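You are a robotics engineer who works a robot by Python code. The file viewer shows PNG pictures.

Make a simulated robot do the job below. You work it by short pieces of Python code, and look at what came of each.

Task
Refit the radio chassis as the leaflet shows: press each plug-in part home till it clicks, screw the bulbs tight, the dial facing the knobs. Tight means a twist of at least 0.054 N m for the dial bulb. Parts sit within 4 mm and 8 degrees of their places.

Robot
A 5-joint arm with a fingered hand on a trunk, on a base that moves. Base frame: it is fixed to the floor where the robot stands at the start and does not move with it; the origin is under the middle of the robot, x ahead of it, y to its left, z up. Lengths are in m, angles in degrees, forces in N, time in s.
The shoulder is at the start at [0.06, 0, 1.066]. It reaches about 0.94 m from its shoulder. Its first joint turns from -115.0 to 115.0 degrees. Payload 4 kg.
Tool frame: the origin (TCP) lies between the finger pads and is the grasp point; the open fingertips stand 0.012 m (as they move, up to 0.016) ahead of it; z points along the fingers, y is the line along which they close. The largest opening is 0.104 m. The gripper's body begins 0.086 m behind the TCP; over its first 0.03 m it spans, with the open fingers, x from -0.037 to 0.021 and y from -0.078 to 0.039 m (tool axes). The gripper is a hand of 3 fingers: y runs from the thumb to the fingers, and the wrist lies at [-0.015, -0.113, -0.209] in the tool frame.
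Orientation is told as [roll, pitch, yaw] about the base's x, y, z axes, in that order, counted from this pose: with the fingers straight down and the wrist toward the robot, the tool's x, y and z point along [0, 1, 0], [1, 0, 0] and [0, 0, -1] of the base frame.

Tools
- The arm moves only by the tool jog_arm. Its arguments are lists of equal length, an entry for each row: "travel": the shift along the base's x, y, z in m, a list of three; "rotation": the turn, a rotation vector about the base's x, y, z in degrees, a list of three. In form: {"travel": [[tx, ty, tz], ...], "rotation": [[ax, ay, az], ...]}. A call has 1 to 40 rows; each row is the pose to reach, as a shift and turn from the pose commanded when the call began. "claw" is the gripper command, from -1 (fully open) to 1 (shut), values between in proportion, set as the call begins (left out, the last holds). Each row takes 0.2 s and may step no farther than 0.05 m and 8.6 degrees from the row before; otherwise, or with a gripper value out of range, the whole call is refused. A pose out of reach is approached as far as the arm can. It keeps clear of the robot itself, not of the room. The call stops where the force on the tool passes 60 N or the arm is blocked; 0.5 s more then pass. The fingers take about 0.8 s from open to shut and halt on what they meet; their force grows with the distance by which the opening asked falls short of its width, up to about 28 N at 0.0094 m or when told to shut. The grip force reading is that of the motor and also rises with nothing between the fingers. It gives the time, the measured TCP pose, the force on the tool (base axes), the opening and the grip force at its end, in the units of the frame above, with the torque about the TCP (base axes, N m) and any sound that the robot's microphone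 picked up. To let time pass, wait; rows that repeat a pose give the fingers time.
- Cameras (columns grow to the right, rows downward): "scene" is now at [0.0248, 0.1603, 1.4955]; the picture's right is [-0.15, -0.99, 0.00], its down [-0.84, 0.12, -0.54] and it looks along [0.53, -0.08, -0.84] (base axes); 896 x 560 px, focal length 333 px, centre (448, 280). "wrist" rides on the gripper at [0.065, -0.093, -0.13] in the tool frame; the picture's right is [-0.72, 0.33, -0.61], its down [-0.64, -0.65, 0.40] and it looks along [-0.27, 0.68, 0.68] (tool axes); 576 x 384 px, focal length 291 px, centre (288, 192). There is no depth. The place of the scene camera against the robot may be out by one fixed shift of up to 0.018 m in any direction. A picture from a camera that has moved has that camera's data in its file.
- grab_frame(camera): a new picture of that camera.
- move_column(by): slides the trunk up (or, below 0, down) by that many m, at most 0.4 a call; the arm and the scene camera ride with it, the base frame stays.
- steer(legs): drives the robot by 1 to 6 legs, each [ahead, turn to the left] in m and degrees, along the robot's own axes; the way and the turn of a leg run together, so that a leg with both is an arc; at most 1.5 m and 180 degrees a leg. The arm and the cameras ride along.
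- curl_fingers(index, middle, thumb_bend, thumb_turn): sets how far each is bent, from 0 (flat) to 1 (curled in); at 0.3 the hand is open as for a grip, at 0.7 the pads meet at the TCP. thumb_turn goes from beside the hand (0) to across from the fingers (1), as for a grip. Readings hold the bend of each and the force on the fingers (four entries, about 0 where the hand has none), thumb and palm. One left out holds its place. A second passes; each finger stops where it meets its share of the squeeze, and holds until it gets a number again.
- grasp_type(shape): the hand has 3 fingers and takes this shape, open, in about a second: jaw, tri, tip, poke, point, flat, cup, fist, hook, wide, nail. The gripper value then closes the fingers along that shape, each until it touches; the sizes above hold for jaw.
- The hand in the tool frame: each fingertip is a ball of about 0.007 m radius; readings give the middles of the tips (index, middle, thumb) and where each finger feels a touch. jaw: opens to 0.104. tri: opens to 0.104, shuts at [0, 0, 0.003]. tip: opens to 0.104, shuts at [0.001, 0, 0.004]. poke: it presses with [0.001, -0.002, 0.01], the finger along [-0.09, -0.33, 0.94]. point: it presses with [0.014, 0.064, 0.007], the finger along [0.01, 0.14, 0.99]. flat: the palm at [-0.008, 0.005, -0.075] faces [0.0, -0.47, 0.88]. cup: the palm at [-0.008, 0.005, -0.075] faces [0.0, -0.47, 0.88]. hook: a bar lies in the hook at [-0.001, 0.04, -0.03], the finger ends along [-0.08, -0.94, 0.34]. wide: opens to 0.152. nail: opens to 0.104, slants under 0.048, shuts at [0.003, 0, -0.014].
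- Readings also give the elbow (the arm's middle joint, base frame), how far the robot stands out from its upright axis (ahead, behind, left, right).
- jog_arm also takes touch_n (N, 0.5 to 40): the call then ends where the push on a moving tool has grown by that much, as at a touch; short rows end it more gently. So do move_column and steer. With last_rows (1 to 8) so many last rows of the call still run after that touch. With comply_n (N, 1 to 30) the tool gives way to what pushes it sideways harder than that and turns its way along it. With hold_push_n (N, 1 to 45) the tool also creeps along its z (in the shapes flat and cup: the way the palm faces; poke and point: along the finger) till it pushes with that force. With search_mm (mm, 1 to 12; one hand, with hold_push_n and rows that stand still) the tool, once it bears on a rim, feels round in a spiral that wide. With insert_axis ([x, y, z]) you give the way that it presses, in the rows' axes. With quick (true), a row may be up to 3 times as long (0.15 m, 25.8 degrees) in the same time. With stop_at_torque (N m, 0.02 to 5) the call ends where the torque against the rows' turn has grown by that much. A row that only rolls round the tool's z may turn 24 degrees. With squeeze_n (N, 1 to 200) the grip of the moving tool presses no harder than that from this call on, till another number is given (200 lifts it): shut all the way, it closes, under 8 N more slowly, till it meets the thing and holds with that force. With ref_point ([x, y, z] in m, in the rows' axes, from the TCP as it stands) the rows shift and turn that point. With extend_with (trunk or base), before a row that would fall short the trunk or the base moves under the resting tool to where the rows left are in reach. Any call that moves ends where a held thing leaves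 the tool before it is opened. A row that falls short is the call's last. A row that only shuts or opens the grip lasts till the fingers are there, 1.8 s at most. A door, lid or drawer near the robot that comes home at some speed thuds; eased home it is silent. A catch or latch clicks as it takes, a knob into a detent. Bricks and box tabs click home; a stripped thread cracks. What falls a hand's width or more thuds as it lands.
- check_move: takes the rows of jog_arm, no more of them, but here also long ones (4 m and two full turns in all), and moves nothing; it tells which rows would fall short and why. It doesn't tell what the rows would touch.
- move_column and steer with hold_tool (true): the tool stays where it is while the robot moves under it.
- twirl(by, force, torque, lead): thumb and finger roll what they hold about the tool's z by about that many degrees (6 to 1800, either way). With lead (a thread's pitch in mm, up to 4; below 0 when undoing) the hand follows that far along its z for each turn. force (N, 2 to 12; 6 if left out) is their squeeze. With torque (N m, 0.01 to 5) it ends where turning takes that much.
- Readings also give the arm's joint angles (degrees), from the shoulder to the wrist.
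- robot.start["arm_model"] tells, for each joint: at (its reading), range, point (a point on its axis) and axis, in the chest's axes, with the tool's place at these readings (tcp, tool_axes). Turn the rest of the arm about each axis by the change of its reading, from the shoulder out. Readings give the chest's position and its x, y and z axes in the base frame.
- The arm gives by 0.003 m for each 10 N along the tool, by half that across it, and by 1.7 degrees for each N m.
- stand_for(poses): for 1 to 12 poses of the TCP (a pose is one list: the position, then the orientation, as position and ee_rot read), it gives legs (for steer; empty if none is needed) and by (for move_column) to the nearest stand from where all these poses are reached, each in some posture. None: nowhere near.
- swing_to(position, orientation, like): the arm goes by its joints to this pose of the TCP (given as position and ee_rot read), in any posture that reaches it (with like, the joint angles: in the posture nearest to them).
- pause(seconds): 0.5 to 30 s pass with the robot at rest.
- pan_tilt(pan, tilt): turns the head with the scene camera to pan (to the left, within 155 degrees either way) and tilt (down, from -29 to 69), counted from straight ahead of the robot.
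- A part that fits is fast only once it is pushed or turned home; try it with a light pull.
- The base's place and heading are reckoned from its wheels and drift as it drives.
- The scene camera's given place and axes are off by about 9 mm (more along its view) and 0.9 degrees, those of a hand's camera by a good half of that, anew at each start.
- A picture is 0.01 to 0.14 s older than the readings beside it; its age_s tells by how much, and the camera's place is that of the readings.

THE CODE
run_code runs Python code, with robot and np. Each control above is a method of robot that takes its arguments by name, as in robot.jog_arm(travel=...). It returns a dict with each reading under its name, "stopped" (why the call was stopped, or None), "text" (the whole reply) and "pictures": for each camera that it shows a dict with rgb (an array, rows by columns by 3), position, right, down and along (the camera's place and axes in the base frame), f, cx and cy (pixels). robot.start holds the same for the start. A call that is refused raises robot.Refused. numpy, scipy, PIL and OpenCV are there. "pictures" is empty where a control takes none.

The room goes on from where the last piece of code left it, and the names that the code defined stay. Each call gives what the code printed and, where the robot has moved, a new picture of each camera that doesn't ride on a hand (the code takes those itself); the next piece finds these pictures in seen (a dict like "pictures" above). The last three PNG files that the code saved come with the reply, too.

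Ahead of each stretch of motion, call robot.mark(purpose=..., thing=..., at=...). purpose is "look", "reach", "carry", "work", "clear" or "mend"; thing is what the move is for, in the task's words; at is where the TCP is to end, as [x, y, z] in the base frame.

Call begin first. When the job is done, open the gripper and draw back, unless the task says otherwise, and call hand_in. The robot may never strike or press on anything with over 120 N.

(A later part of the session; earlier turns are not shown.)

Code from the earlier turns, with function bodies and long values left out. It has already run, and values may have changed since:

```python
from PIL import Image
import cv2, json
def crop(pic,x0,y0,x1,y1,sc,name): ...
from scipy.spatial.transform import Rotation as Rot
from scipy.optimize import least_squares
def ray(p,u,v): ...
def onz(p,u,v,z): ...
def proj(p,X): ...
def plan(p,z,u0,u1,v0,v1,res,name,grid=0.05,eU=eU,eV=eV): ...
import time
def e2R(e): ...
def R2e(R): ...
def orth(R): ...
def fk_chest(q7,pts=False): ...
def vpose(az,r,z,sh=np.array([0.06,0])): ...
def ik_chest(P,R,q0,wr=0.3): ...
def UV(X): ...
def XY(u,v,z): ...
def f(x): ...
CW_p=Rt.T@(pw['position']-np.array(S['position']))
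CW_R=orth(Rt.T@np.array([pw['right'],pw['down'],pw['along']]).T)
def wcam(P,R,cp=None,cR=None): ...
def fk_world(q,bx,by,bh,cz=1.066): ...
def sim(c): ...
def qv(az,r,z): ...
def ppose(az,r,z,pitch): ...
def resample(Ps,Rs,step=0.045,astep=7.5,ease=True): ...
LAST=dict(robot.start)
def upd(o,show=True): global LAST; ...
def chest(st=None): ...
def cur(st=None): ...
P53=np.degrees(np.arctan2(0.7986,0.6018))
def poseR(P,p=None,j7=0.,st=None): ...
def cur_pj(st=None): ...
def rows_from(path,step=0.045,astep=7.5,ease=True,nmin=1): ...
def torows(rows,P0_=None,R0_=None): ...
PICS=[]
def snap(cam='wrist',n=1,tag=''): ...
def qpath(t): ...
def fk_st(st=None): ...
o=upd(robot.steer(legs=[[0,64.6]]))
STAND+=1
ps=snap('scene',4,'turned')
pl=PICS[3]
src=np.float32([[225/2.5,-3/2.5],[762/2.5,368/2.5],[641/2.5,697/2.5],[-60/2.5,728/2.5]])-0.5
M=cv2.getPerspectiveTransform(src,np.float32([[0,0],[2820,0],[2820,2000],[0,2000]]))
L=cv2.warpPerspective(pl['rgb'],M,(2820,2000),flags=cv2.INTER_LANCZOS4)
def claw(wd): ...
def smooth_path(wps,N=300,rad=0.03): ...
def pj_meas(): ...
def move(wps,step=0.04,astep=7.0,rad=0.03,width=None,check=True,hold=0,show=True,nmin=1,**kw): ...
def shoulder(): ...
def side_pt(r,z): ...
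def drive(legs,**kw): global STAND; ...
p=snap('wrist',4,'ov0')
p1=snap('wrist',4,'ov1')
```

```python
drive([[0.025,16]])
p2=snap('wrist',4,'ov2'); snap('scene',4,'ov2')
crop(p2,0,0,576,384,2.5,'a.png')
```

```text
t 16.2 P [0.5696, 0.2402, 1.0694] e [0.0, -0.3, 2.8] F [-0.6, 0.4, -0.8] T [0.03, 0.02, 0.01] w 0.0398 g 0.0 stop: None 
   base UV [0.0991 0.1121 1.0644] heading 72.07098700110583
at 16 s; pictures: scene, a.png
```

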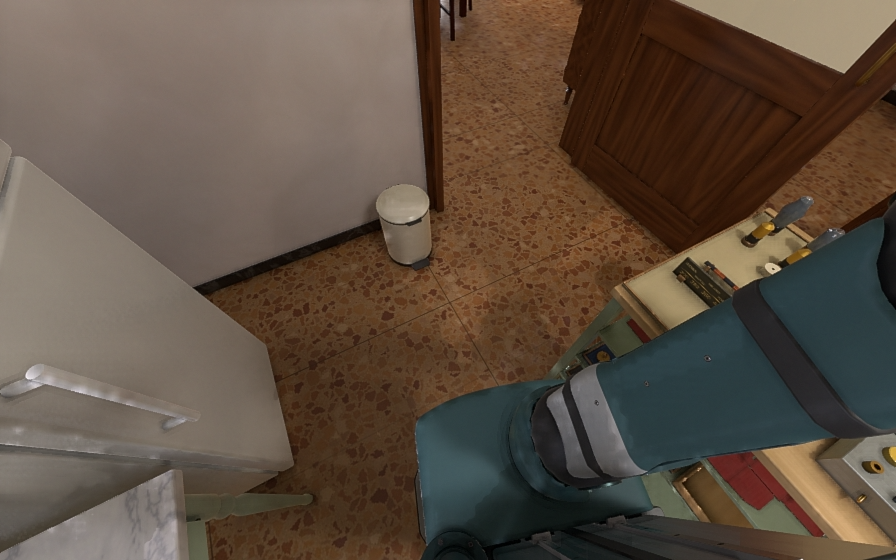

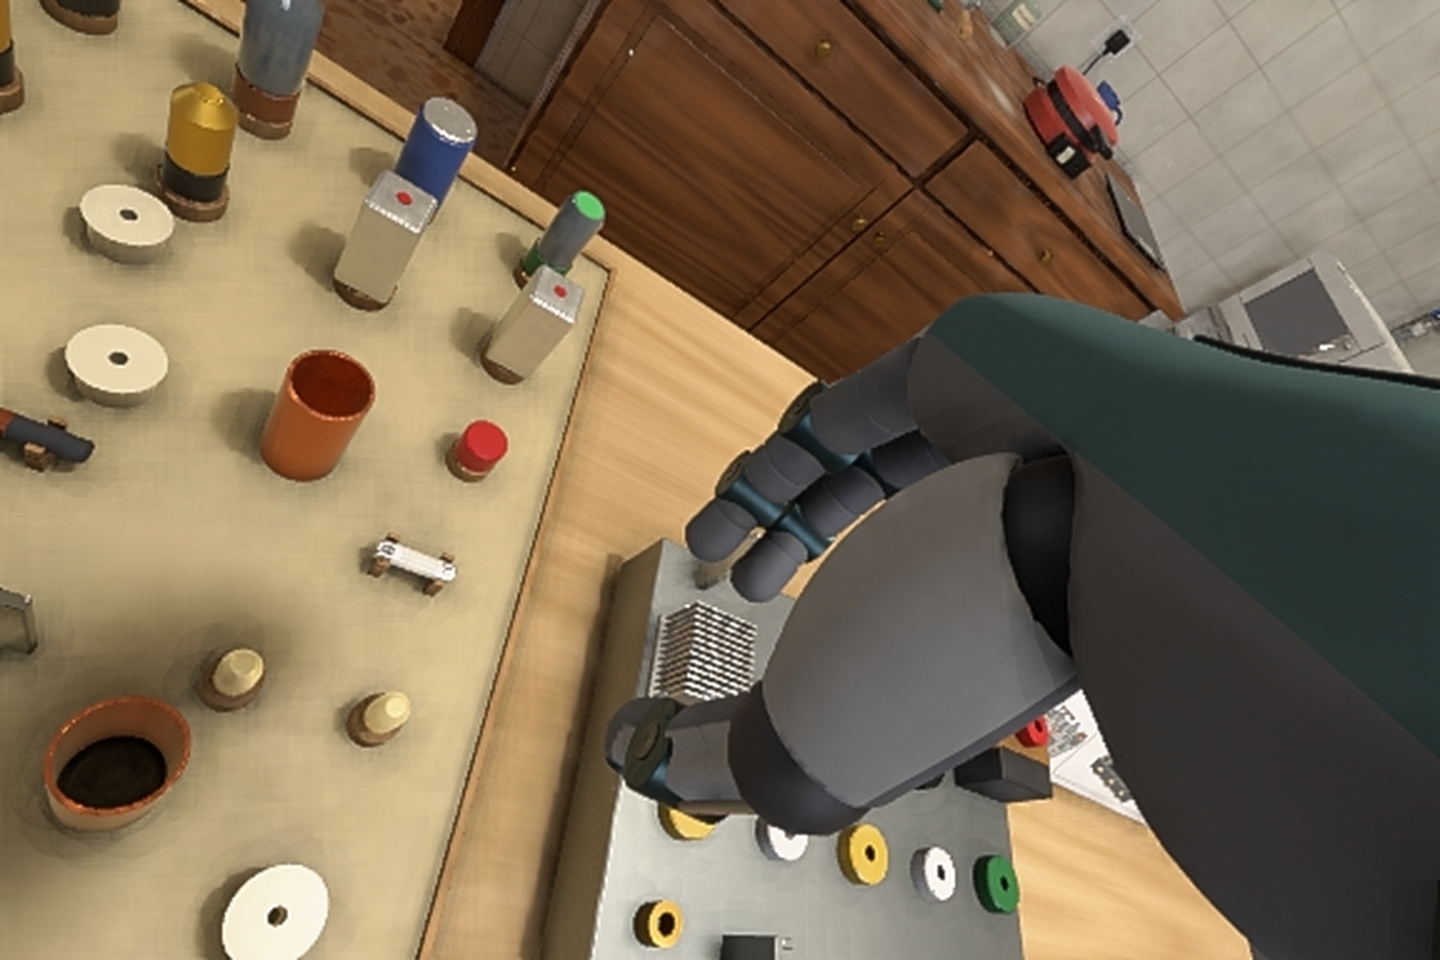

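```python
for p in PICS: print(p['id'],p['cam'],p['tag'],p['stand'])
ps=PICS[-1]
print('marble table: leg',UV(onz(ps,310,498,0)),'corner',UV(onz(ps,180,470,0.76)),UV(onz(ps,188,558,0.76)))
def blob(p,u,v,r,show=False):
    """centroid of the spot at (u,v) with about radius r px"""
    im=p['rgb'].astype(float); H,W=im.shape[:2]
    for it in range(4):
        R_=int(r*2+3); x0=max(0,int(u)-R_); y0=max(0,int(v)-R_)
        pa=im[y0:min(H,int(v)+R_+1),x0:min(W,int(u)+R_+1)]
        yy,xx=np.mgrid[y0:y0+pa.shape[0],x0:x0+pa.shape[1]]+0.5
        d=np.hypot(xx-u,yy-v)
        ci=np.median(pa[d<=max(0.8,r*0.6)],0); co=np.median(pa[(d>r*1.35+0.7)&(d<r*1.35+2.0)],0)
        wv=((pa-co)@(ci-co))/max(((ci-co)**2).sum(),1e-6)
        wv=np.clip((wv-0.2)/0.5,0,1)*(d<r*1.35+0.9)
        u=(wv*xx).sum()/wv.sum(); v=(wv*yy).sum()/wv.sum()
    return np.array([u,v])
OBS={}  # (pic id, name) -> (uv, sigma)
def ob(pid,name,u,v,r=0,sig=None,sc=1):
    u/=sc; v/=sc
    uv=blob(PICS[pid],u,v,r) if r else np.array([u,v],float)
    OBS[(pid,name)]=(uv,sig or (0.25 if r else 0.6))
def zoom(p,x0,y0,x1,y1,sc,name=None,marks=None,tick=10,lines=None):
    x0,y0,x1,y1=[int(round(x)) for x in(x0,y0,x1,y1)]
    im=np.array(Image.fromarray(p['rgb']).crop((x0,y0,x1,y1)).resize((int((x1-x0)*sc),int((y1-y0)*sc)),Image.BICUBIC))
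    if tick:
        for x in range(int(np.ceil(x0/tick))*tick,x1,tick):
            c=int((x-x0)*sc); cv2.line(im,(c,0),(c,7),(0,255,255),1); cv2.putText(im,str(x),(c-12,19),0,0.4,(0,255,255),1)
        for y in range(int(np.ceil(y0/tick))*tick,y1,tick):
            c=int((y-y0)*sc); cv2.line(im,(0,c),(7,c),(0,255,255),1); cv2.putText(im,str(y),(9,c+4),0,0.4,(0,255,255),1)
    for m in (marks or []):
        c=(int(round((m[0]-x0)*sc-0.5)),int(round((m[1]-y0)*sc-0.5))); cv2.drawMarker(im,c,m[2] if len(m)>2 else (255,0,255),cv2.MARKER_CROSS,9,1)
    for L_,col in (lines or []):
        pts=np.round(((np.array(L_)-[x0,y0])*sc-0.5)*16).astype(np.int32); cv2.polylines(im,[pts],False,col,1,cv2.LINE_AA,4)
    if name: Image.fromarray(im).save(name)
    return im
# scene start (crops c: x0=390,y0=125,sc 6 ; b: 210,130,sc 5)
for n,(x,y) in dict(Y1=(275,503),W1=(406,452),Y2=(529,402),W2=(649,354),G=(764,302),BR=(315,365),BLU=(437,317),BLK=(560,271),RED=(657,108),L1=(313,590),L2=(845,371)).items():
    ob(0,n,390+x/6,125+y/6,1.2,0.3)
for n,(x,y) in dict(cFL=(281,679),cFR=(918,411),cBL=(60,353)).items(): ob(0,n,390+x/6,125+y/6)
for n,(x,y) in dict(K1=(388,429),K2=(488,499),K3=(899,654),C1=(507,230),C2=(671,174)).items(): ob(0,n,210+x/5,130+y/5,1.3,0.3)
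for n,(x,y) in dict(eye=(622,87),cap=(466,147),plug=(748,334),S1=(606,376),S2=(713,600),rodR=(535,561),rodL=(276,659)).items(): ob(0,n,210+x/5,130+y/5)
for n,(x,y,r) in dict(Y2=(116,243,4.5),W2=(249,260,3.5),G=(358,268,3),BLU=(93,138,4),BLK=(228,167,3.3),RED=(355,113,3),L2=(378,344,3.3)).items(): ob(5,n,x,y,r,sc=2)
ob(5,'cFR',416,386,sc=2)
for n,(x,y,r) in dict(Y1=(367,601,4.2),W1=(509,612,3.5),Y2=(624,621,3.2),W2=(717,629,2.8),BR=(495,484,3.3),BLU=(603,504,2.8),L1=(328,732,5)).items(): ob(6,n,x,y,r,sc=2.5)
ob(6,'cFL',230,807,sc=2.5); ob(6,'cBL',306,319,sc=2.5)
for n,(x,y,r) in dict(K1=(128,214,3.2),K2=(119,358,3.3),K3=(277,915,3.8),C1=(404,198,2.8),C2=(560,292,2.6),L1=(662,923,4),Y2=(869,853,2.6),W2=(941,873,2.4),G=(1003,884,2.2)).items(): ob(8,n,x,y,r,sc=2.5)
for n,(x,y) in dict(eye=(589,206),cap=(449,121),plug=(486,440),S1=(331,384),S2=(118,757),cBL=(664,538),rodR=(88,452)).items(): ob(8,n,x,y,sc=2.5)
def mk(pid): return [tuple(v[0]) for k,v in OBS.items() if k[0]==pid]
zoom(PICS[4],530,95,896,315,4,'a.png',tick=20)
zoom(PICS[7],595,135,815,315,6,'b.png',tick=20)
Image.fromarray(np.vstack([zoom(PICS[6],80,100,330,345,3,marks=mk(6),tick=0),zoom(PICS[8],20,140,270,384,3,marks=mk(8),tick=0)])).save('c.png')
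```

```text
0 scene start 0
1 wrist start 0
2 scene unfolded 0
3 wrist leaflet 1
4 scene turned 1
5 wrist ov0 1
6 wrist ov1 2
7 scene ov1 2
8 wrist ov2 3
9 scene ov2 3
marble table: leg [-0.5201  0.395  -0.    ] corner [-0.4906  0.4439  0.76  ] [-0.4861  0.2959  0.76  ]
at 16 s; pictures: a.png, b.png, c.png
```

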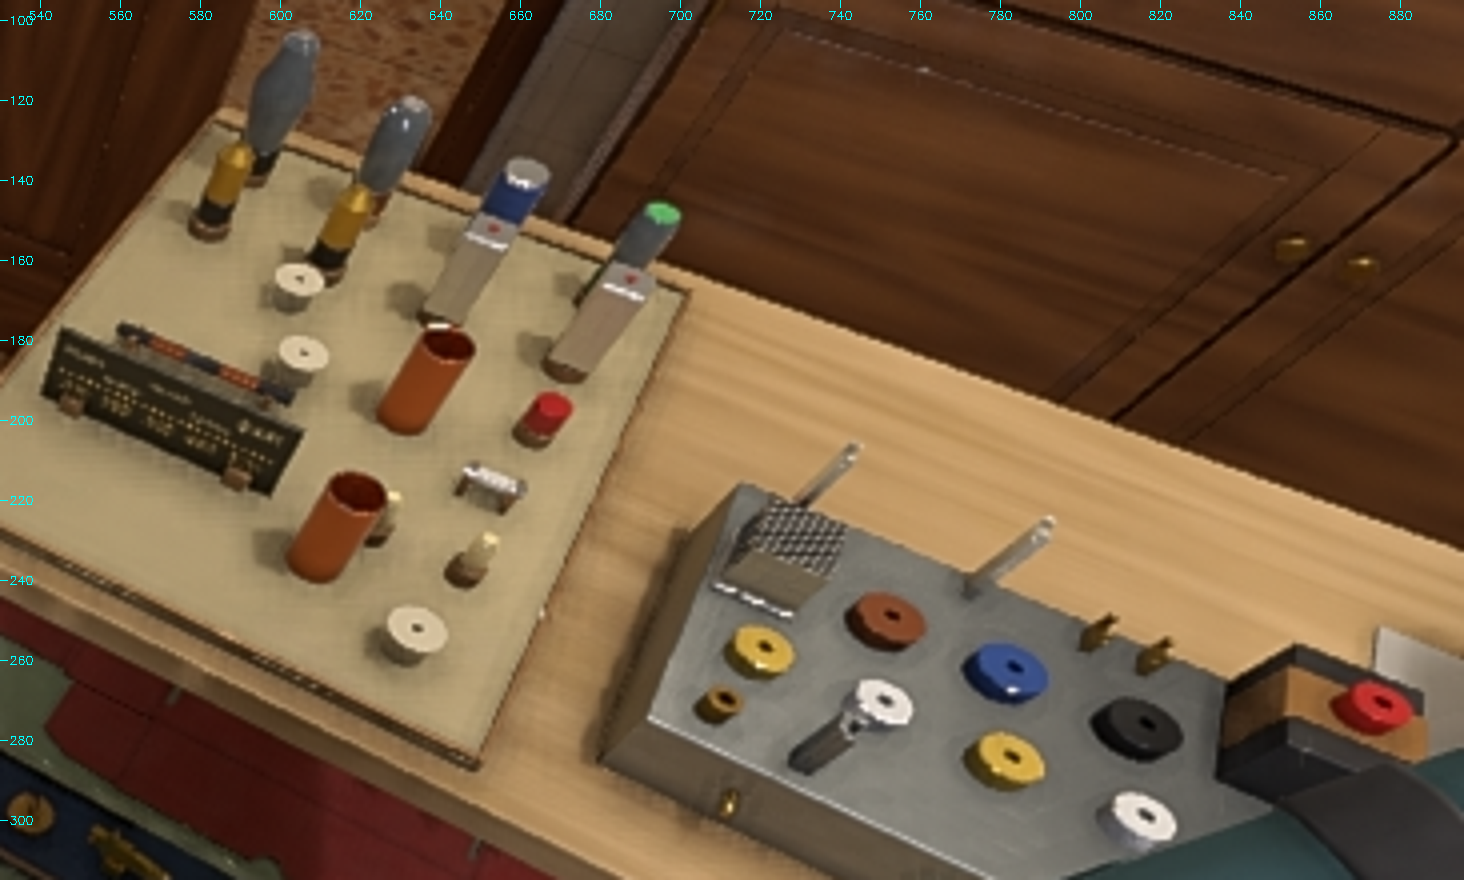

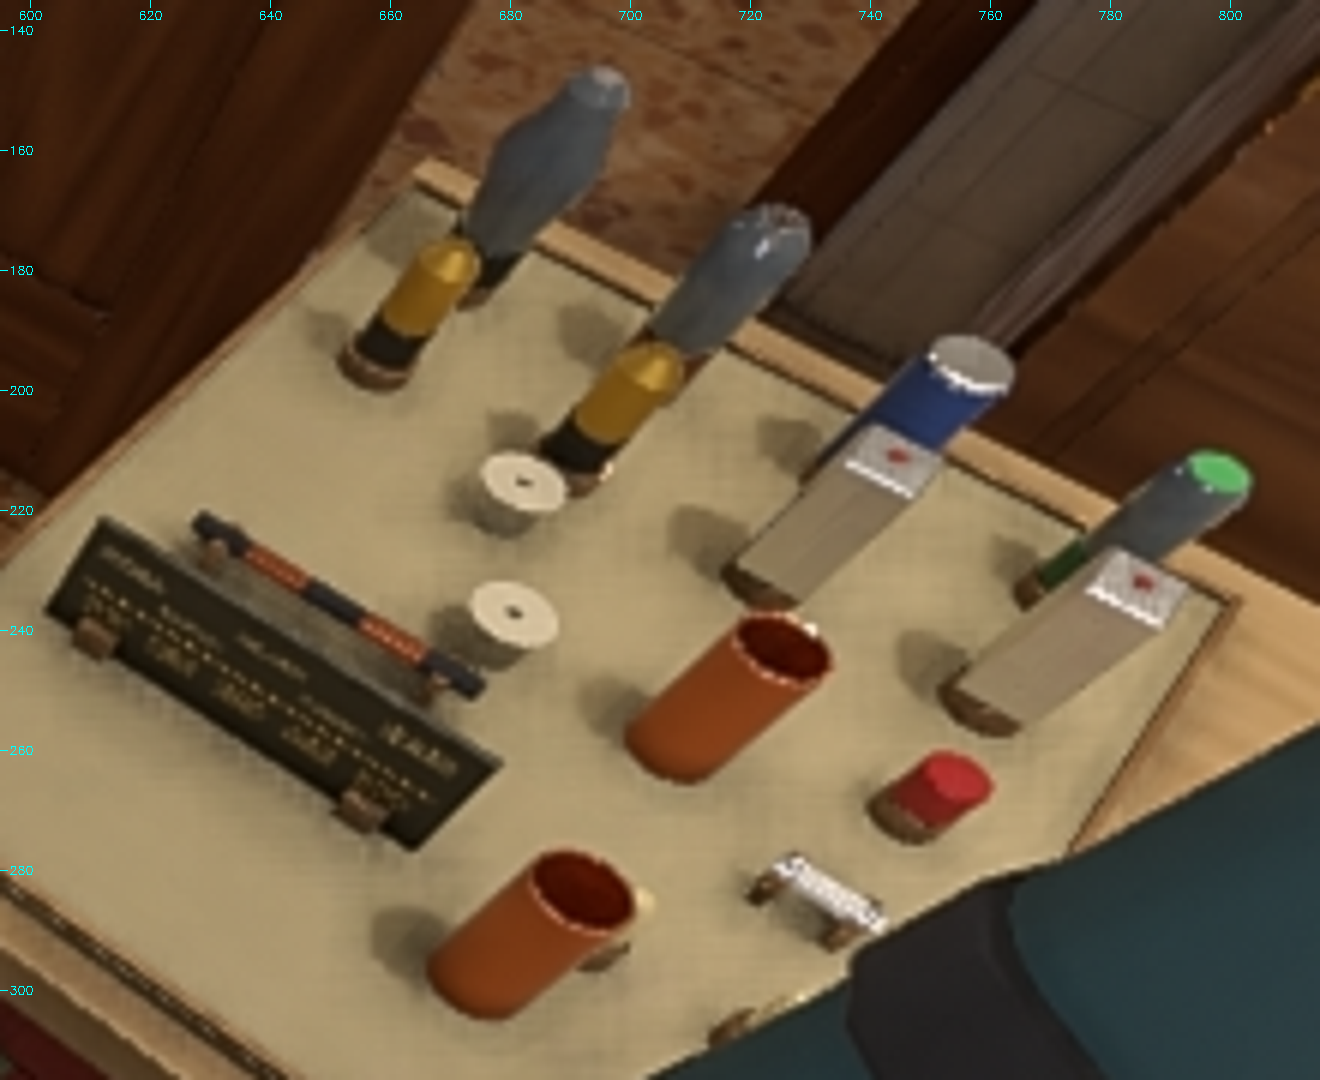

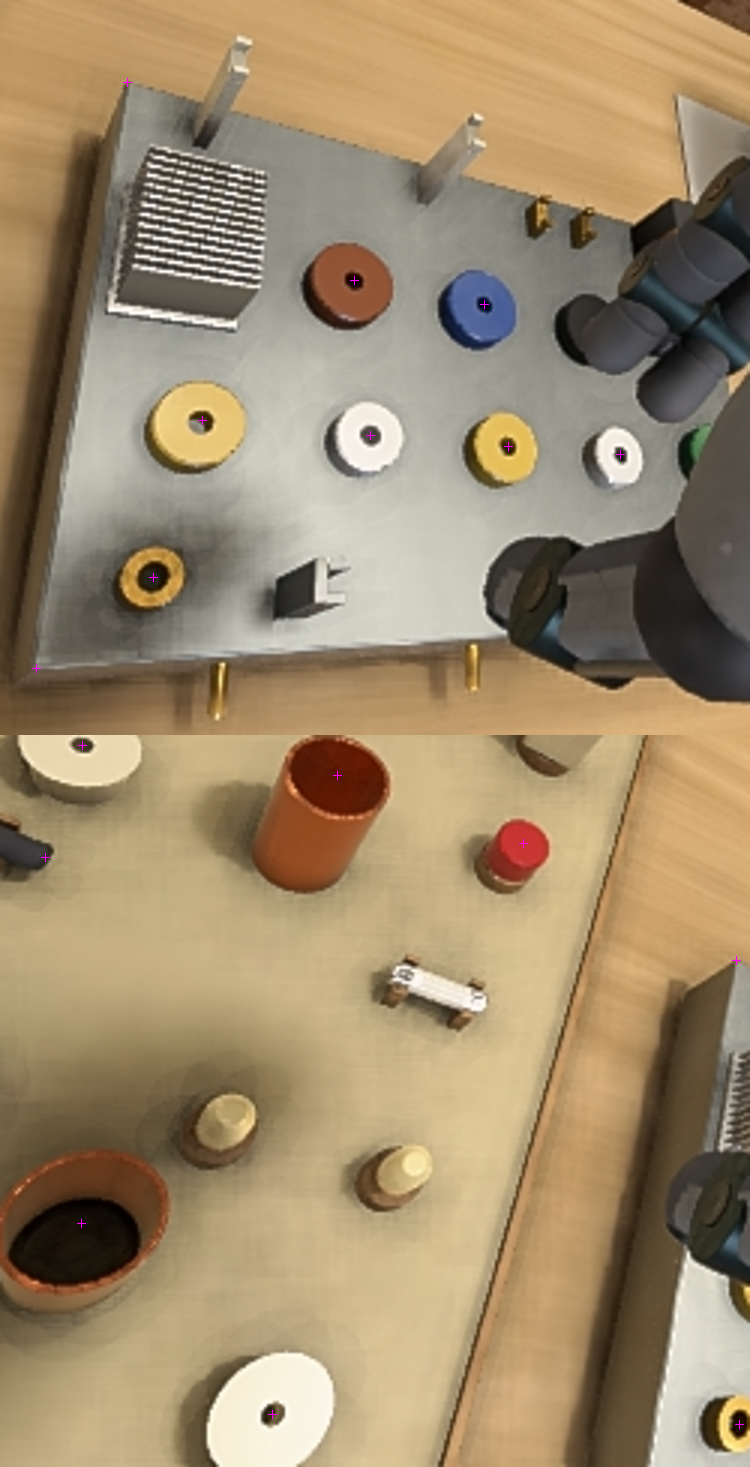

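```python
for n,(x,y) in dict(Y1=(765,647),W1=(885,700),Y2=(1010,757),W2=(1147,816),BR=(892,614),BLU=(1014,667),BLK=(1146,723),RED=(1383,702),L1=(725,699),K1=(299,278),K2=(304,353),K3=(417,628),C1=(493,229),C2=(631,279)).items(): ob(4,n,530+x/4,95+y/4,1.3,0.3)
for n,(x,y) in dict(eye=(662,213),cap=(527,175),plug=(553,405),S1=(448,345),S2=(357,492),rodR=(292,396),rodL=(120,329),cFL=(649,718),cBL=(743,483),dialL=(63,327),dialR=(304,431),vbig=(304,39),vbr=(412,106),vy1=(238,151),vy2=(358,193),B2=(490,538)).items(): ob(4,n,530+x/4,95+y/4)
for n,(x,y) in dict(K1=(524,482),K2=(514,612),C1=(897,456),C2=(1143,582)).items(): ob(7,n,595+x/6,135+y/6,1.4,0.3)
for n,(x,y) in dict(eye=(1219,473),cap=(971,366),plug=(957,776),S1=(782,650),S2=(584,891),rodR=(480,688),rodL=(198,520),dialL=(103,517),dialR=(503,764),vbig=(604,80),vbr=(779,219),vy1=(453,254),vy2=(658,361)).items(): ob(7,n,595+x/6,135+y/6)
for n,(x,y) in dict(dialL=(221,742),dialR=(597,592),vbig=(82,199),vbr=(286,172),vy1=(163,367),vy2=(346,301),B2=(855,513),B1=(742,561)).items(): ob(0,n,210+x/5,130+y/5,sig=0.8)
for n,(x,y) in dict(vy2=(204,94),B2=(395,706),B1=(245,664)).items(): ob(8,n,x,y,sc=2.5,sig=0.8)
TIPOBS=[]  # (tip centre in the tool, edge pixels)
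PT={}; CAL=dict(w=np.zeros(6),s=np.zeros(6),rho=0.007); SC={}; PC={}
def standT(k,SC_=None):
    """odometry frame at stand k -> true world: (R,t)"""
    x=(SC_ or SC).get(k,np.zeros(3)); c=STC.get(k,np.zeros(3))
    cs,sn=np.cos(x[2]),np.sin(x[2]); Rz=np.array([[cs,-sn,0],[sn,cs,0],[0,0,1]])
    return Rz,np.array([x[0],x[1],0])+c-Rz@c
STC={}
def cam_of(p,CAL_=None,SC_=None,PC_=None,world=True):
    C=CAL_ or CAL; x=C['w'] if p['cam']=='wrist' else C['s']
    A=p.get('A')
    if A is None: A=p['A']=orth(np.array([p['right'],p['down'],p['along']]).T)
    pos=p['position']+A@x[:3]; A=A@Rot.from_rotvec(x[3:]).as_matrix()
    d=(PC_ if PC_ is not None else PC).get(p['id'])
    if d is not None: pos=pos+d[:3]; A=Rot.from_rotvec(d[3:]).as_matrix()@A
    if world:
        Rz,t=standT(p['stand'],SC_); pos=Rz@pos+t; A=Rz@A
    return dict(position=pos,right=A[:,0],down=A[:,1],along=A[:,2],f=p['f'],cx=p['cx'],cy=p['cy'],rgb=p['rgb'])
def tri(name):
    A=np.zeros((3,3)); b=np.zeros(3)
    for (pid,n),(uv,sg) in OBS.items():
        if n==name:
            c=cam_of(PICS[pid]); d=ray(c,*uv); Mx=np.eye(3)-np.outer(d,d); A+=Mx; b+=Mx@c['position']
    A[2,2]+=1e-4; b[2]+=1e-4*0.85
    return np.linalg.solve(A,b)
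EXTRA=[]  # functions (PT,SC,CAL)->residuals
def BA(verbose=True):
    global PT,SC,PC
    for p in PICS:
        if p['stand'] not in STC: c=np.array(p['st']['chest position']); c[2]=0; STC[p['stand']]=c
    names=sorted({k[1] for k in OBS}); pids=sorted({k[0] for k in OBS}); ns=max(STC)
    for n in names:
        if n not in PT: PT[n]=tri(n)
    x0=np.r_[CAL['w'],CAL['s'],CAL['rho'],np.ravel([SC.get(k,SC.get(k-1,np.zeros(3))) for k in range(1,ns+1)]),np.ravel([PC.get(i,np.zeros(6)) for i in pids]),np.ravel([PT[n] for n in names])]
    byp={i:[(n,)+OBS[(j,n)] for (j,n) in OBS if j==i] for i in pids}
    def un(x):
        C=dict(w=x[:6],s=x[6:12],rho=x[12]); o=13
        S_={k:x[o+3*(k-1):o+3*k] for k in range(1,ns+1)}; S_[0]=np.zeros(3); o+=3*ns
        P_={i:x[o+6*j:o+6*j+6] for j,i in enumerate(pids)}; o+=6*len(pids)
        X={n:x[o+3*j:o+3*j+3] for j,n in enumerate(names)}
        return C,S_,P_,X
    def f(x,parts=False):
        C,S_,P_,X=un(x); r=[]; det={}
        for i in pids:
            c=cam_of(PICS[i],C,S_,P_); L=byp[i]
            e=proj(c,np.array([X[l[0]] for l in L]))-np.array([l[1] for l in L])
            if parts: det.update({(i,l[0]):e[j] for j,l in enumerate(L)})
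            e=e/np.array([l[2] for l in L])[:,None]
            m=np.linalg.norm(e,axis=1,keepdims=True); r.append((e/np.sqrt(np.sqrt(1+(m/2)**2))).ravel())
            r.append(P_[i]/np.r_[[0.0005]*3,[np.radians(0.07)]*3])
        r.append(C['w']/np.r_[0.003,0.003,0.005,[np.radians(0.4)]*3]); r.append(C['s']/np.r_[0.009,0.009,0.012,[np.radians(0.7)]*3]); r.append([(C['rho']-0.007)/0.0005])
        for k in range(1,ns+1):
            R1,t1=standT(k-1,S_); R2,t2=standT(k,S_); c=STC.get(k,np.zeros(3))
            r.append(np.r_[((R2@c+t2)-(R1@c+t1))[:2]/0.005,(S_[k][2]-S_[k-1][2])/np.radians(0.7)])
        cp=CW_p+CW_R@C['w'][:3]; cR=CW_R@Rot.from_rotvec(C['w'][3:]).as_matrix()
        for T,E in TIPOBS:
            d=np.c_[(E-[288,192])/291.,np.ones(len(E))]; d=d/np.linalg.norm(d,axis=1,keepdims=True)@cR.T
            r.append((np.linalg.norm(np.cross(d,T-cp),axis=1)-C['rho'])/0.0004)
        for g in EXTRA: r.append(np.atleast_1d(g(X,S_,C)))
        return det if parts else np.concatenate(r)
    s=least_squares(f,x0,x_scale=0.001,max_nfev=25)
    C,S_,P_,X=un(s.x); CAL.update(C); SC=S_; PC=P_; PT.update(X)
    cov=np.linalg.pinv(s.jac.T@s.jac); sd=un(np.sqrt(np.diag(cov)))
    if verbose:
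        print('cost',s.cost,len(s.fun)); 
        for k in 'ws': print(k,(C[k][:3]*1000).round(1),np.degrees(C[k][3:]).round(2),'sd',(sd[0][k][:3]*1000).round(1),np.degrees(sd[0][k][3:]).round(2))
        print('rho',C['rho'])
        for k in S_: print('stand',k,(S_[k][:2]*1000).round(1),np.degrees(S_[k][2]).round(2))
        print({k:v.round(1) for k,v in f(s.x,True).items() if np.linalg.norm(v)>max(1.0,2.5*OBS[k][1])})
    return sd
SOCK=['Y1','W1','Y2','W2','G','BR','BLU','BLK']
EXTRA.append(lambda X,S_,C:np.array([X[n][2]-X['Y2'][2] for n in SOCK]+[X['L1'][2]-X['L2'][2],X['K1'][2]-X['K2'][2],X['K1'][2]-X['K3'][2],X['C1'][2]-X['C2'][2],X['S1'][2]-X['S2'][2],X['cFL'][2]-X['cFR'][2],X['cFL'][2]-X['cBL'][2],X['rodL'][2]-X['rodR'][2],X['dialL'][2]-X['dialR'][2],X['vy1'][2]-X['vy2'][2],X['B1'][2]-X['B2'][2]])/0.0003)
t0=time.time(); sd=BA(); print(time.time()-t0)
for n in PT: print(n,UV(PT[n]),(sd[3][n]*1000).round(1))
def toolcam():
    cp=CW_p+CW_R@CAL['w'][:3]; A=CW_R@Rot.from_rotvec(CAL['w'][3:]).as_matrix()
    return dict(position=cp,right=A[:,0],down=A[:,1],along=A[:,2],f=291.,cx=288.,cy=192.)
def sph(c,X,r,n=48):
    d=np.asarray(X)-c['position']; L=np.linalg.norm(d); d=d/L; a=np.cross(d,[0.3,0.5,0.8]); a/=np.linalg.norm(a); b=np.cross(d,a)
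    t=np.linspace(0,2*np.pi,n)[:,None]; rr=r*np.sqrt(1-(r/L)**2)
    return proj(c,np.asarray(X)-d*r*r/L+rr*(np.cos(t)*a+np.sin(t)*b))
ims=[]
for pid,box in((5,(230,180,350,330)),(3,(200,140,350,384))):
    p=PICS[pid]; ims.append(zoom(p,*box,8 if pid==5 else 5,'a.png' if pid==5 else 'b.png',lines=[(sph(toolcam(),T,0.007),(0,255,0)) for T in p['st']['fingertips']]))
```

```text
cost 20.443760474508565 311
w [1.3 1.2 2. ] [ 0.32 -0.52 -0.12] sd [2.8 2.8 4.6] [0.24 0.21 0.23]
s [-7.5 -2.8 -0.5] [-0.29  0.17  0.74] sd [4.7 3.8 4.7] [0.12 0.18 0.27]
rho 0.007
stand 1 [ 0.8 -5. ] -0.74
stand 2 [ 1.8 -5.3] -0.75
stand 3 [ 0.1 -4.5] -0.79
stand 0 [0. 0.] 0.0
{}
2.3500514030456543
B1 [0.6356 0.0875 0.8625] [6.3 6.6 6.4]
B2 [0.6347 0.028  0.8625] [6.4 6.2 6.4]
BLK [ 0.6825 -0.3038  0.8809] [7.5 5.1 5.9]
BLU [ 0.6841 -0.2395  0.8808] [7.3 5.2 5.9]
BR [ 0.6854 -0.1771  0.8809] [7.1 5.4 5.9]
C1 [0.8662 0.1153 0.9051] [8.7 8.1 6. ]
C2 [0.8653 0.0248 0.9051] [8.9 7.5 6. ]
G [ 0.6186 -0.3724  0.8809] [7.1 4.8 5.9]
K1 [0.8215 0.2133 0.8484] [7.9 8.6 6.2]
K2 [0.7484 0.1827 0.8484] [7.3 7.9 6.2]
K3 [0.5554 0.0408 0.8484] [5.6 5.9 6.2]
L1 [ 0.5687 -0.1101  0.8828] [5.9 5.1 5.9]
L2 [ 0.5622 -0.3748  0.8828] [6.5 4.6 5.9]
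RED [ 0.7162 -0.3749  0.9196] [8.8 5.2 6.1]
S1 [0.7509 0.1055 0.8938] [7.4 7.3 5.9]
S2 [0.5909 0.11   0.8938] [5.9 6.5 5.9]
W1 [ 0.6191 -0.1836  0.8809] [6.5 5.  5.9]
W2 [ 0.6162 -0.3081  0.8809] [6.8 4.7 5.9]
Y1 [ 0.6211 -0.1217  0.8808] [6.4 5.3 5.9]
Y2 [ 0.6176 -0.2459  0.8809] [6.6 4.8 5.9]
cBL [ 0.7652 -0.0881  0.8675] [7.8 6.2 6.1]
cFL [ 0.5464 -0.0834  0.8675] [5.7 5.1 6.1]
cFR [ 0.5385 -0.4015  0.8675] [6.4 4.6 6.1]
cap [0.9437 0.1142 0.9034] [11.9  9.   7.8]
dialL [0.6314 0.3224 0.8877] [8.9 9.4 8.9]
dialR [0.6291 0.1542 0.8877] [9.3 7.4 8.9]
eye [0.9446 0.0242 0.9073] [13.9  8.2  8.7]
plug [0.785  0.0262 0.8553] [8.2 7.  6.7]
rodL [0.7067 0.3015 0.8433] [7.3 8.8 6.5]
rodR [0.7057 0.1733 0.8433] [6.9 7.6 6.5]
vbig [0.9508 0.2953 0.9396] [20.1 13.8 12.8]
vbr [0.9557 0.2055 0.9157] [21.4 12.3 13.6]
vy1 [0.8642 0.2955 0.8971] [9.2 9.7 6.5]
vy2 [0.8659 0.2063 0.8971] [8.9 9.  6.5]
at 16 s; pictures: a.png, b.png
```

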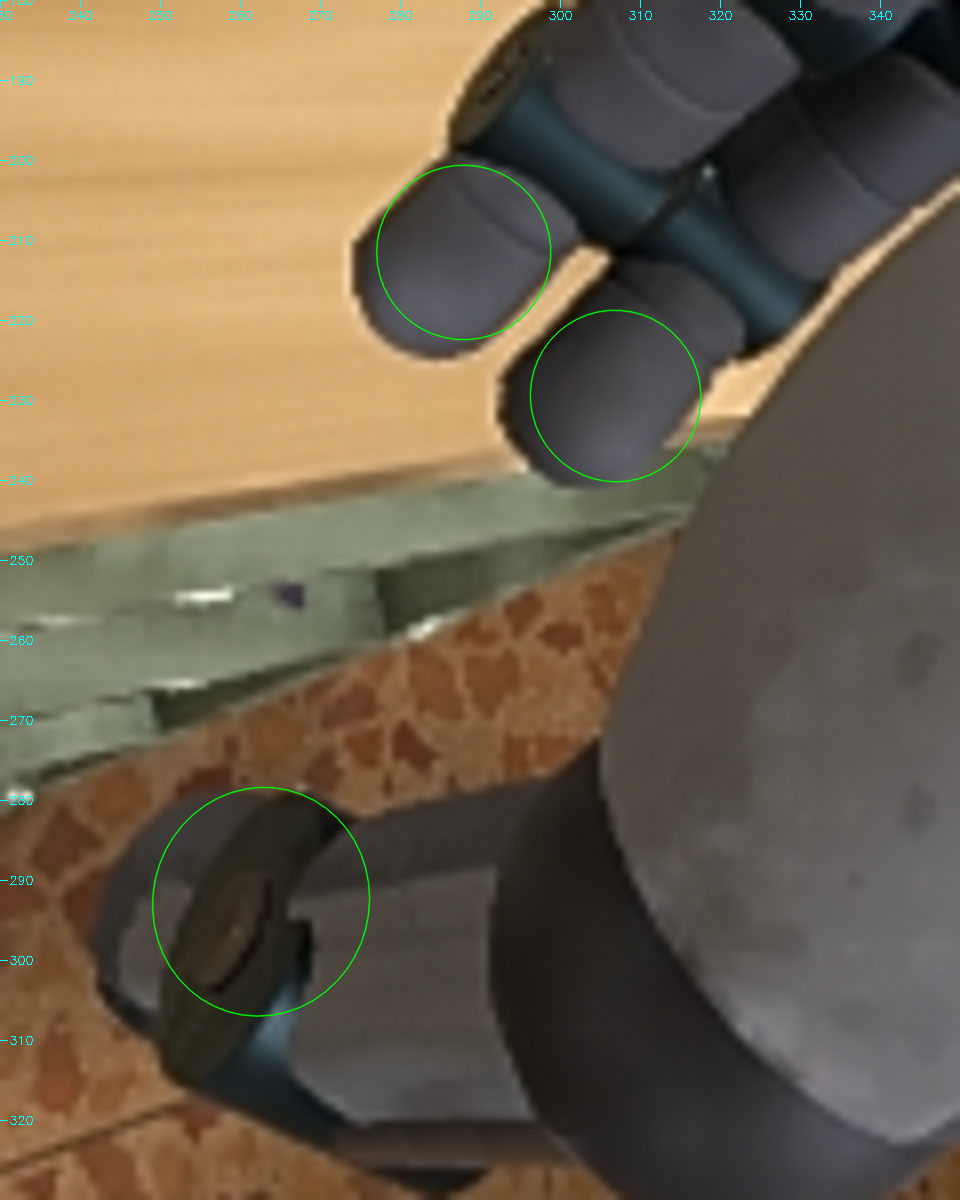

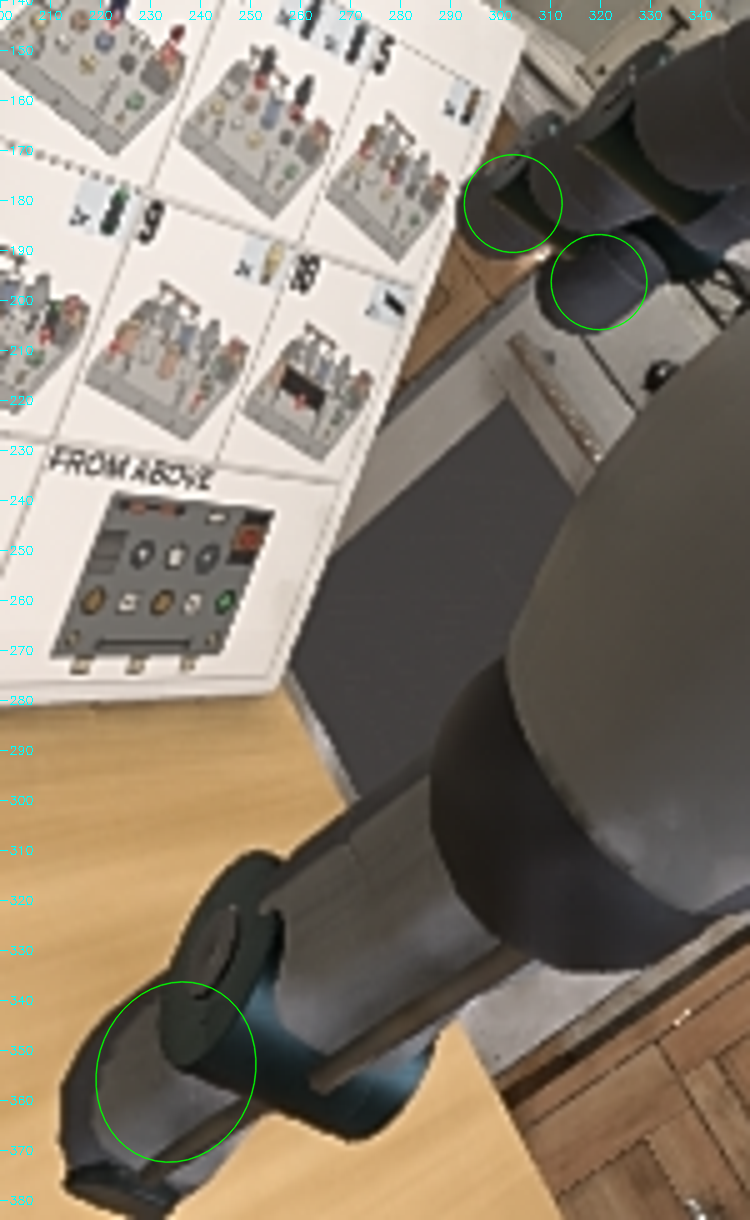

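```python
def toOdo(X):
    Rz,t=standT(STAND); return Rz.T@(np.asarray(X,float)-t)
def toW(X):
    Rz,t=standT(STAND); return Rz@np.asarray(X,float)+t
def baseW():
    c,A=chest(); Rz,t=standT(STAND); A=Rz@A
    return UV(toW(c)),np.degrees(np.arctan2(A[1,0],A[0,0]))-20.6
def drive(legs,**kw):
    global STAND
    R1,t1=standT(STAND)
    o=upd(robot.steer(legs=legs,**kw)); STAND+=1
    c=np.array(LAST['chest position']); c[2]=0; STC[STAND]=c
    SC[STAND]=np.r_[(R1@c+t1-c)[:2],SC[STAND-1][2]]
    print('   base',*baseW()); return o
print(baseW())
drive([[0.060,18.1]])
p=snap('wrist',4,'ov3'); print(p['id'])
def pm(p,names=None):
    c=cam_of(p); out=[]
    for n in (names or PT):
        if (PT[n]-c['position'])@c['along']>0.03: out.append(tuple(proj(c,PT[n])))
    return out
zoom(p,0,0,400,384,3,'a.png',marks=pm(p),tick=20);
```

```text
(array([0.0976, 0.1079, 1.0644]), np.float64(71.28172809530366))
t 17.7 P [0.5001, 0.4555, 1.0701] e [0.1, -0.2, 20.9] F [0.7, 0.2, 0.4] T [0.0, 0.02, -0.01] w 0.0398 g 0.0 stop: None 
   base [0.1083 0.1677 1.0638] 89.41089058393405
10
at 18 s; pictures: scene, a.png
```

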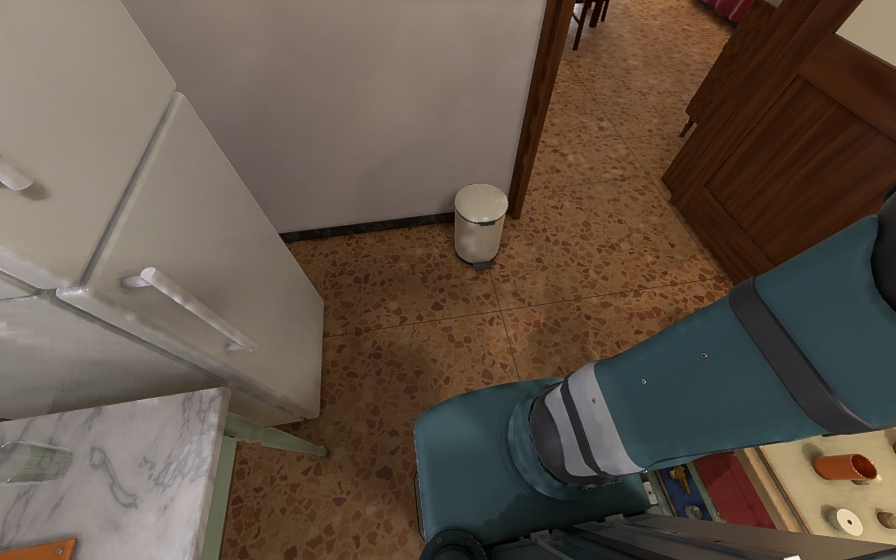

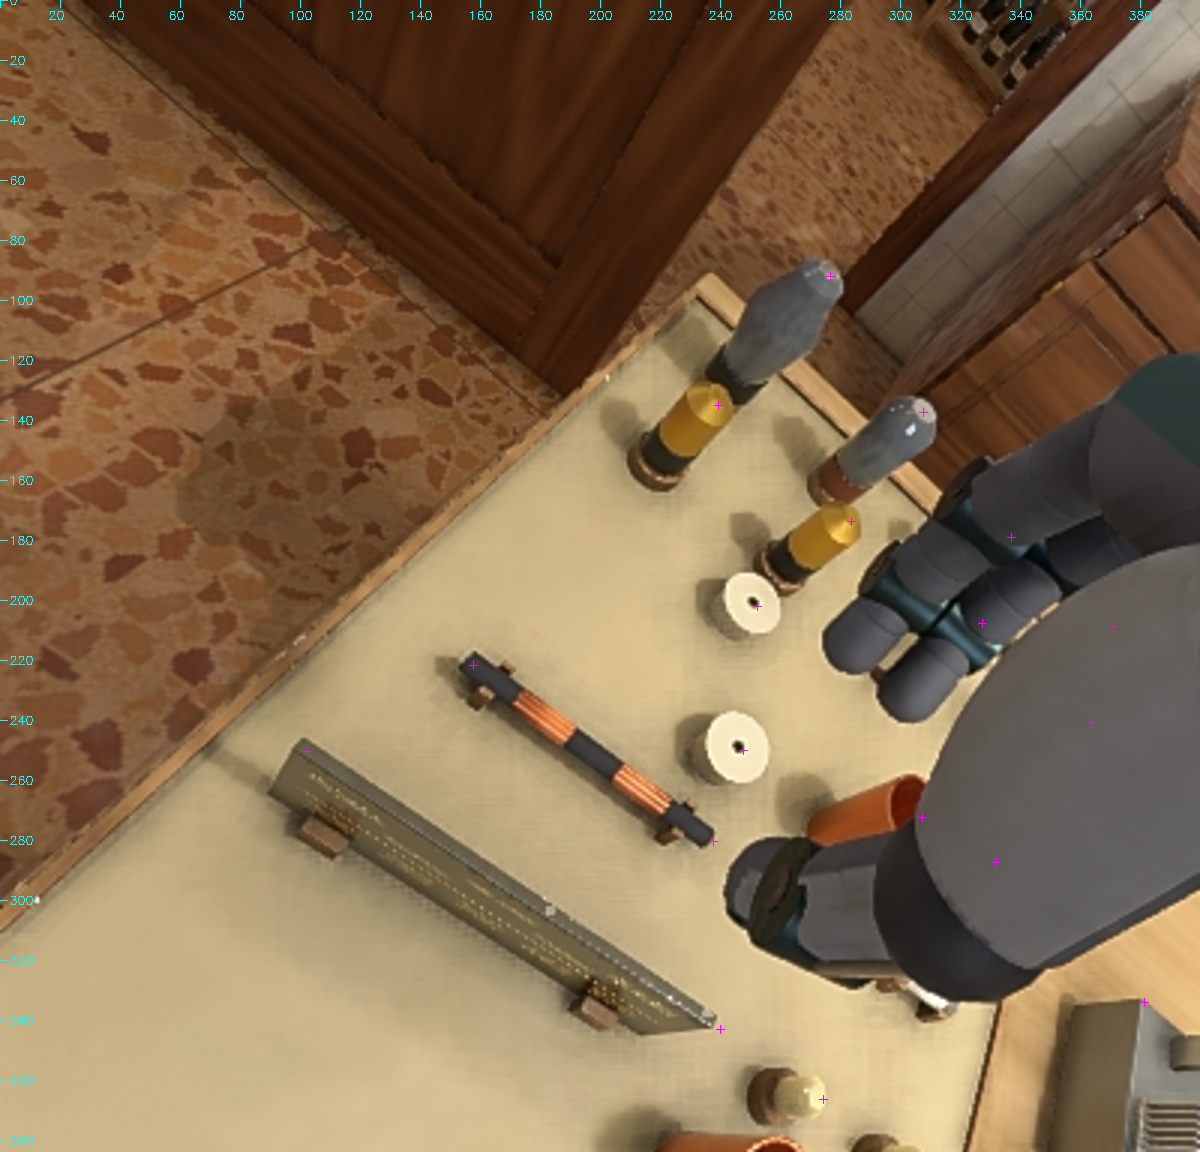

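```python
for n,(x,y,r) in dict(K1=(753,602,2),K2=(738,746,2.3)).items(): ob(10,n,x,y,r,sc=3)
for n,(x,y) in dict(rodL=(468,661),rodR=(709,838),dialL=(301,741),dialR=(714,1021),vbig=(826,274),vbr=(922,410),vy1=(714,402),vy2=(846,520),B1=(816,1095),cBL=(1141,1000)).items(): ob(10,n,x,y,sc=3,sig=0.8)
sd=BA()
rodc=(PT['rodL']+PT['rodR'])/2; print(UV(rodc),UV(PT['rodL']),UV(PT['rodR']))
tg=toOdo(rodc)+[0,0,0.085]
robot.mark(purpose='reach',thing='aerial rod',at=toOdo(rodc).tolist())
move([tg+[0,0,0.06],tg],rad=0.06,width=0.034)
p=snap('wrist',4,'rod hover'); print(p['id'])
zoom(p,0,0,400,384,3,'a.png',marks=pm(p),tick=20);
```

```text
cost 21.66042329980712 344
w [1.3 1.2 2.1] [ 0.32 -0.52 -0.13] sd [2.7 2.8 4.6] [0.23 0.2  0.23]
s [-8.4 -2.8 -0.9] [-0.29  0.18  0.74] sd [4.5 3.8 4.6] [0.12 0.18 0.27]
rho 0.007
stand 1 [ 1.3 -4.6] -0.74
stand 2 [ 2.3 -4.4] -0.75
stand 3 [ 0.7 -3.5] -0.79
stand 4 [ 2.4 -6.3] -0.75
stand 0 [0. 0.] 0.0
{}
[0.7071 0.2383 0.8429] [0.7075 0.3026 0.8429] [0.7067 0.1741 0.8429]
t 19.6 P [0.5687, 0.4863, 0.9279] e [0.2, 0.2, 20.9] F [-1.2, -0.2, -0.2] T [0.04, -0.01, 0.0] w 0.034 g 0.0 stop: None {"joints allow a turn about the tool's z of": [0.0, 0.0]}
   err mm [-3.2  1.2 -0. ] rot [ 0.1   0.26 -0.24]
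11
at 20 s; pictures: scene, a.png
```

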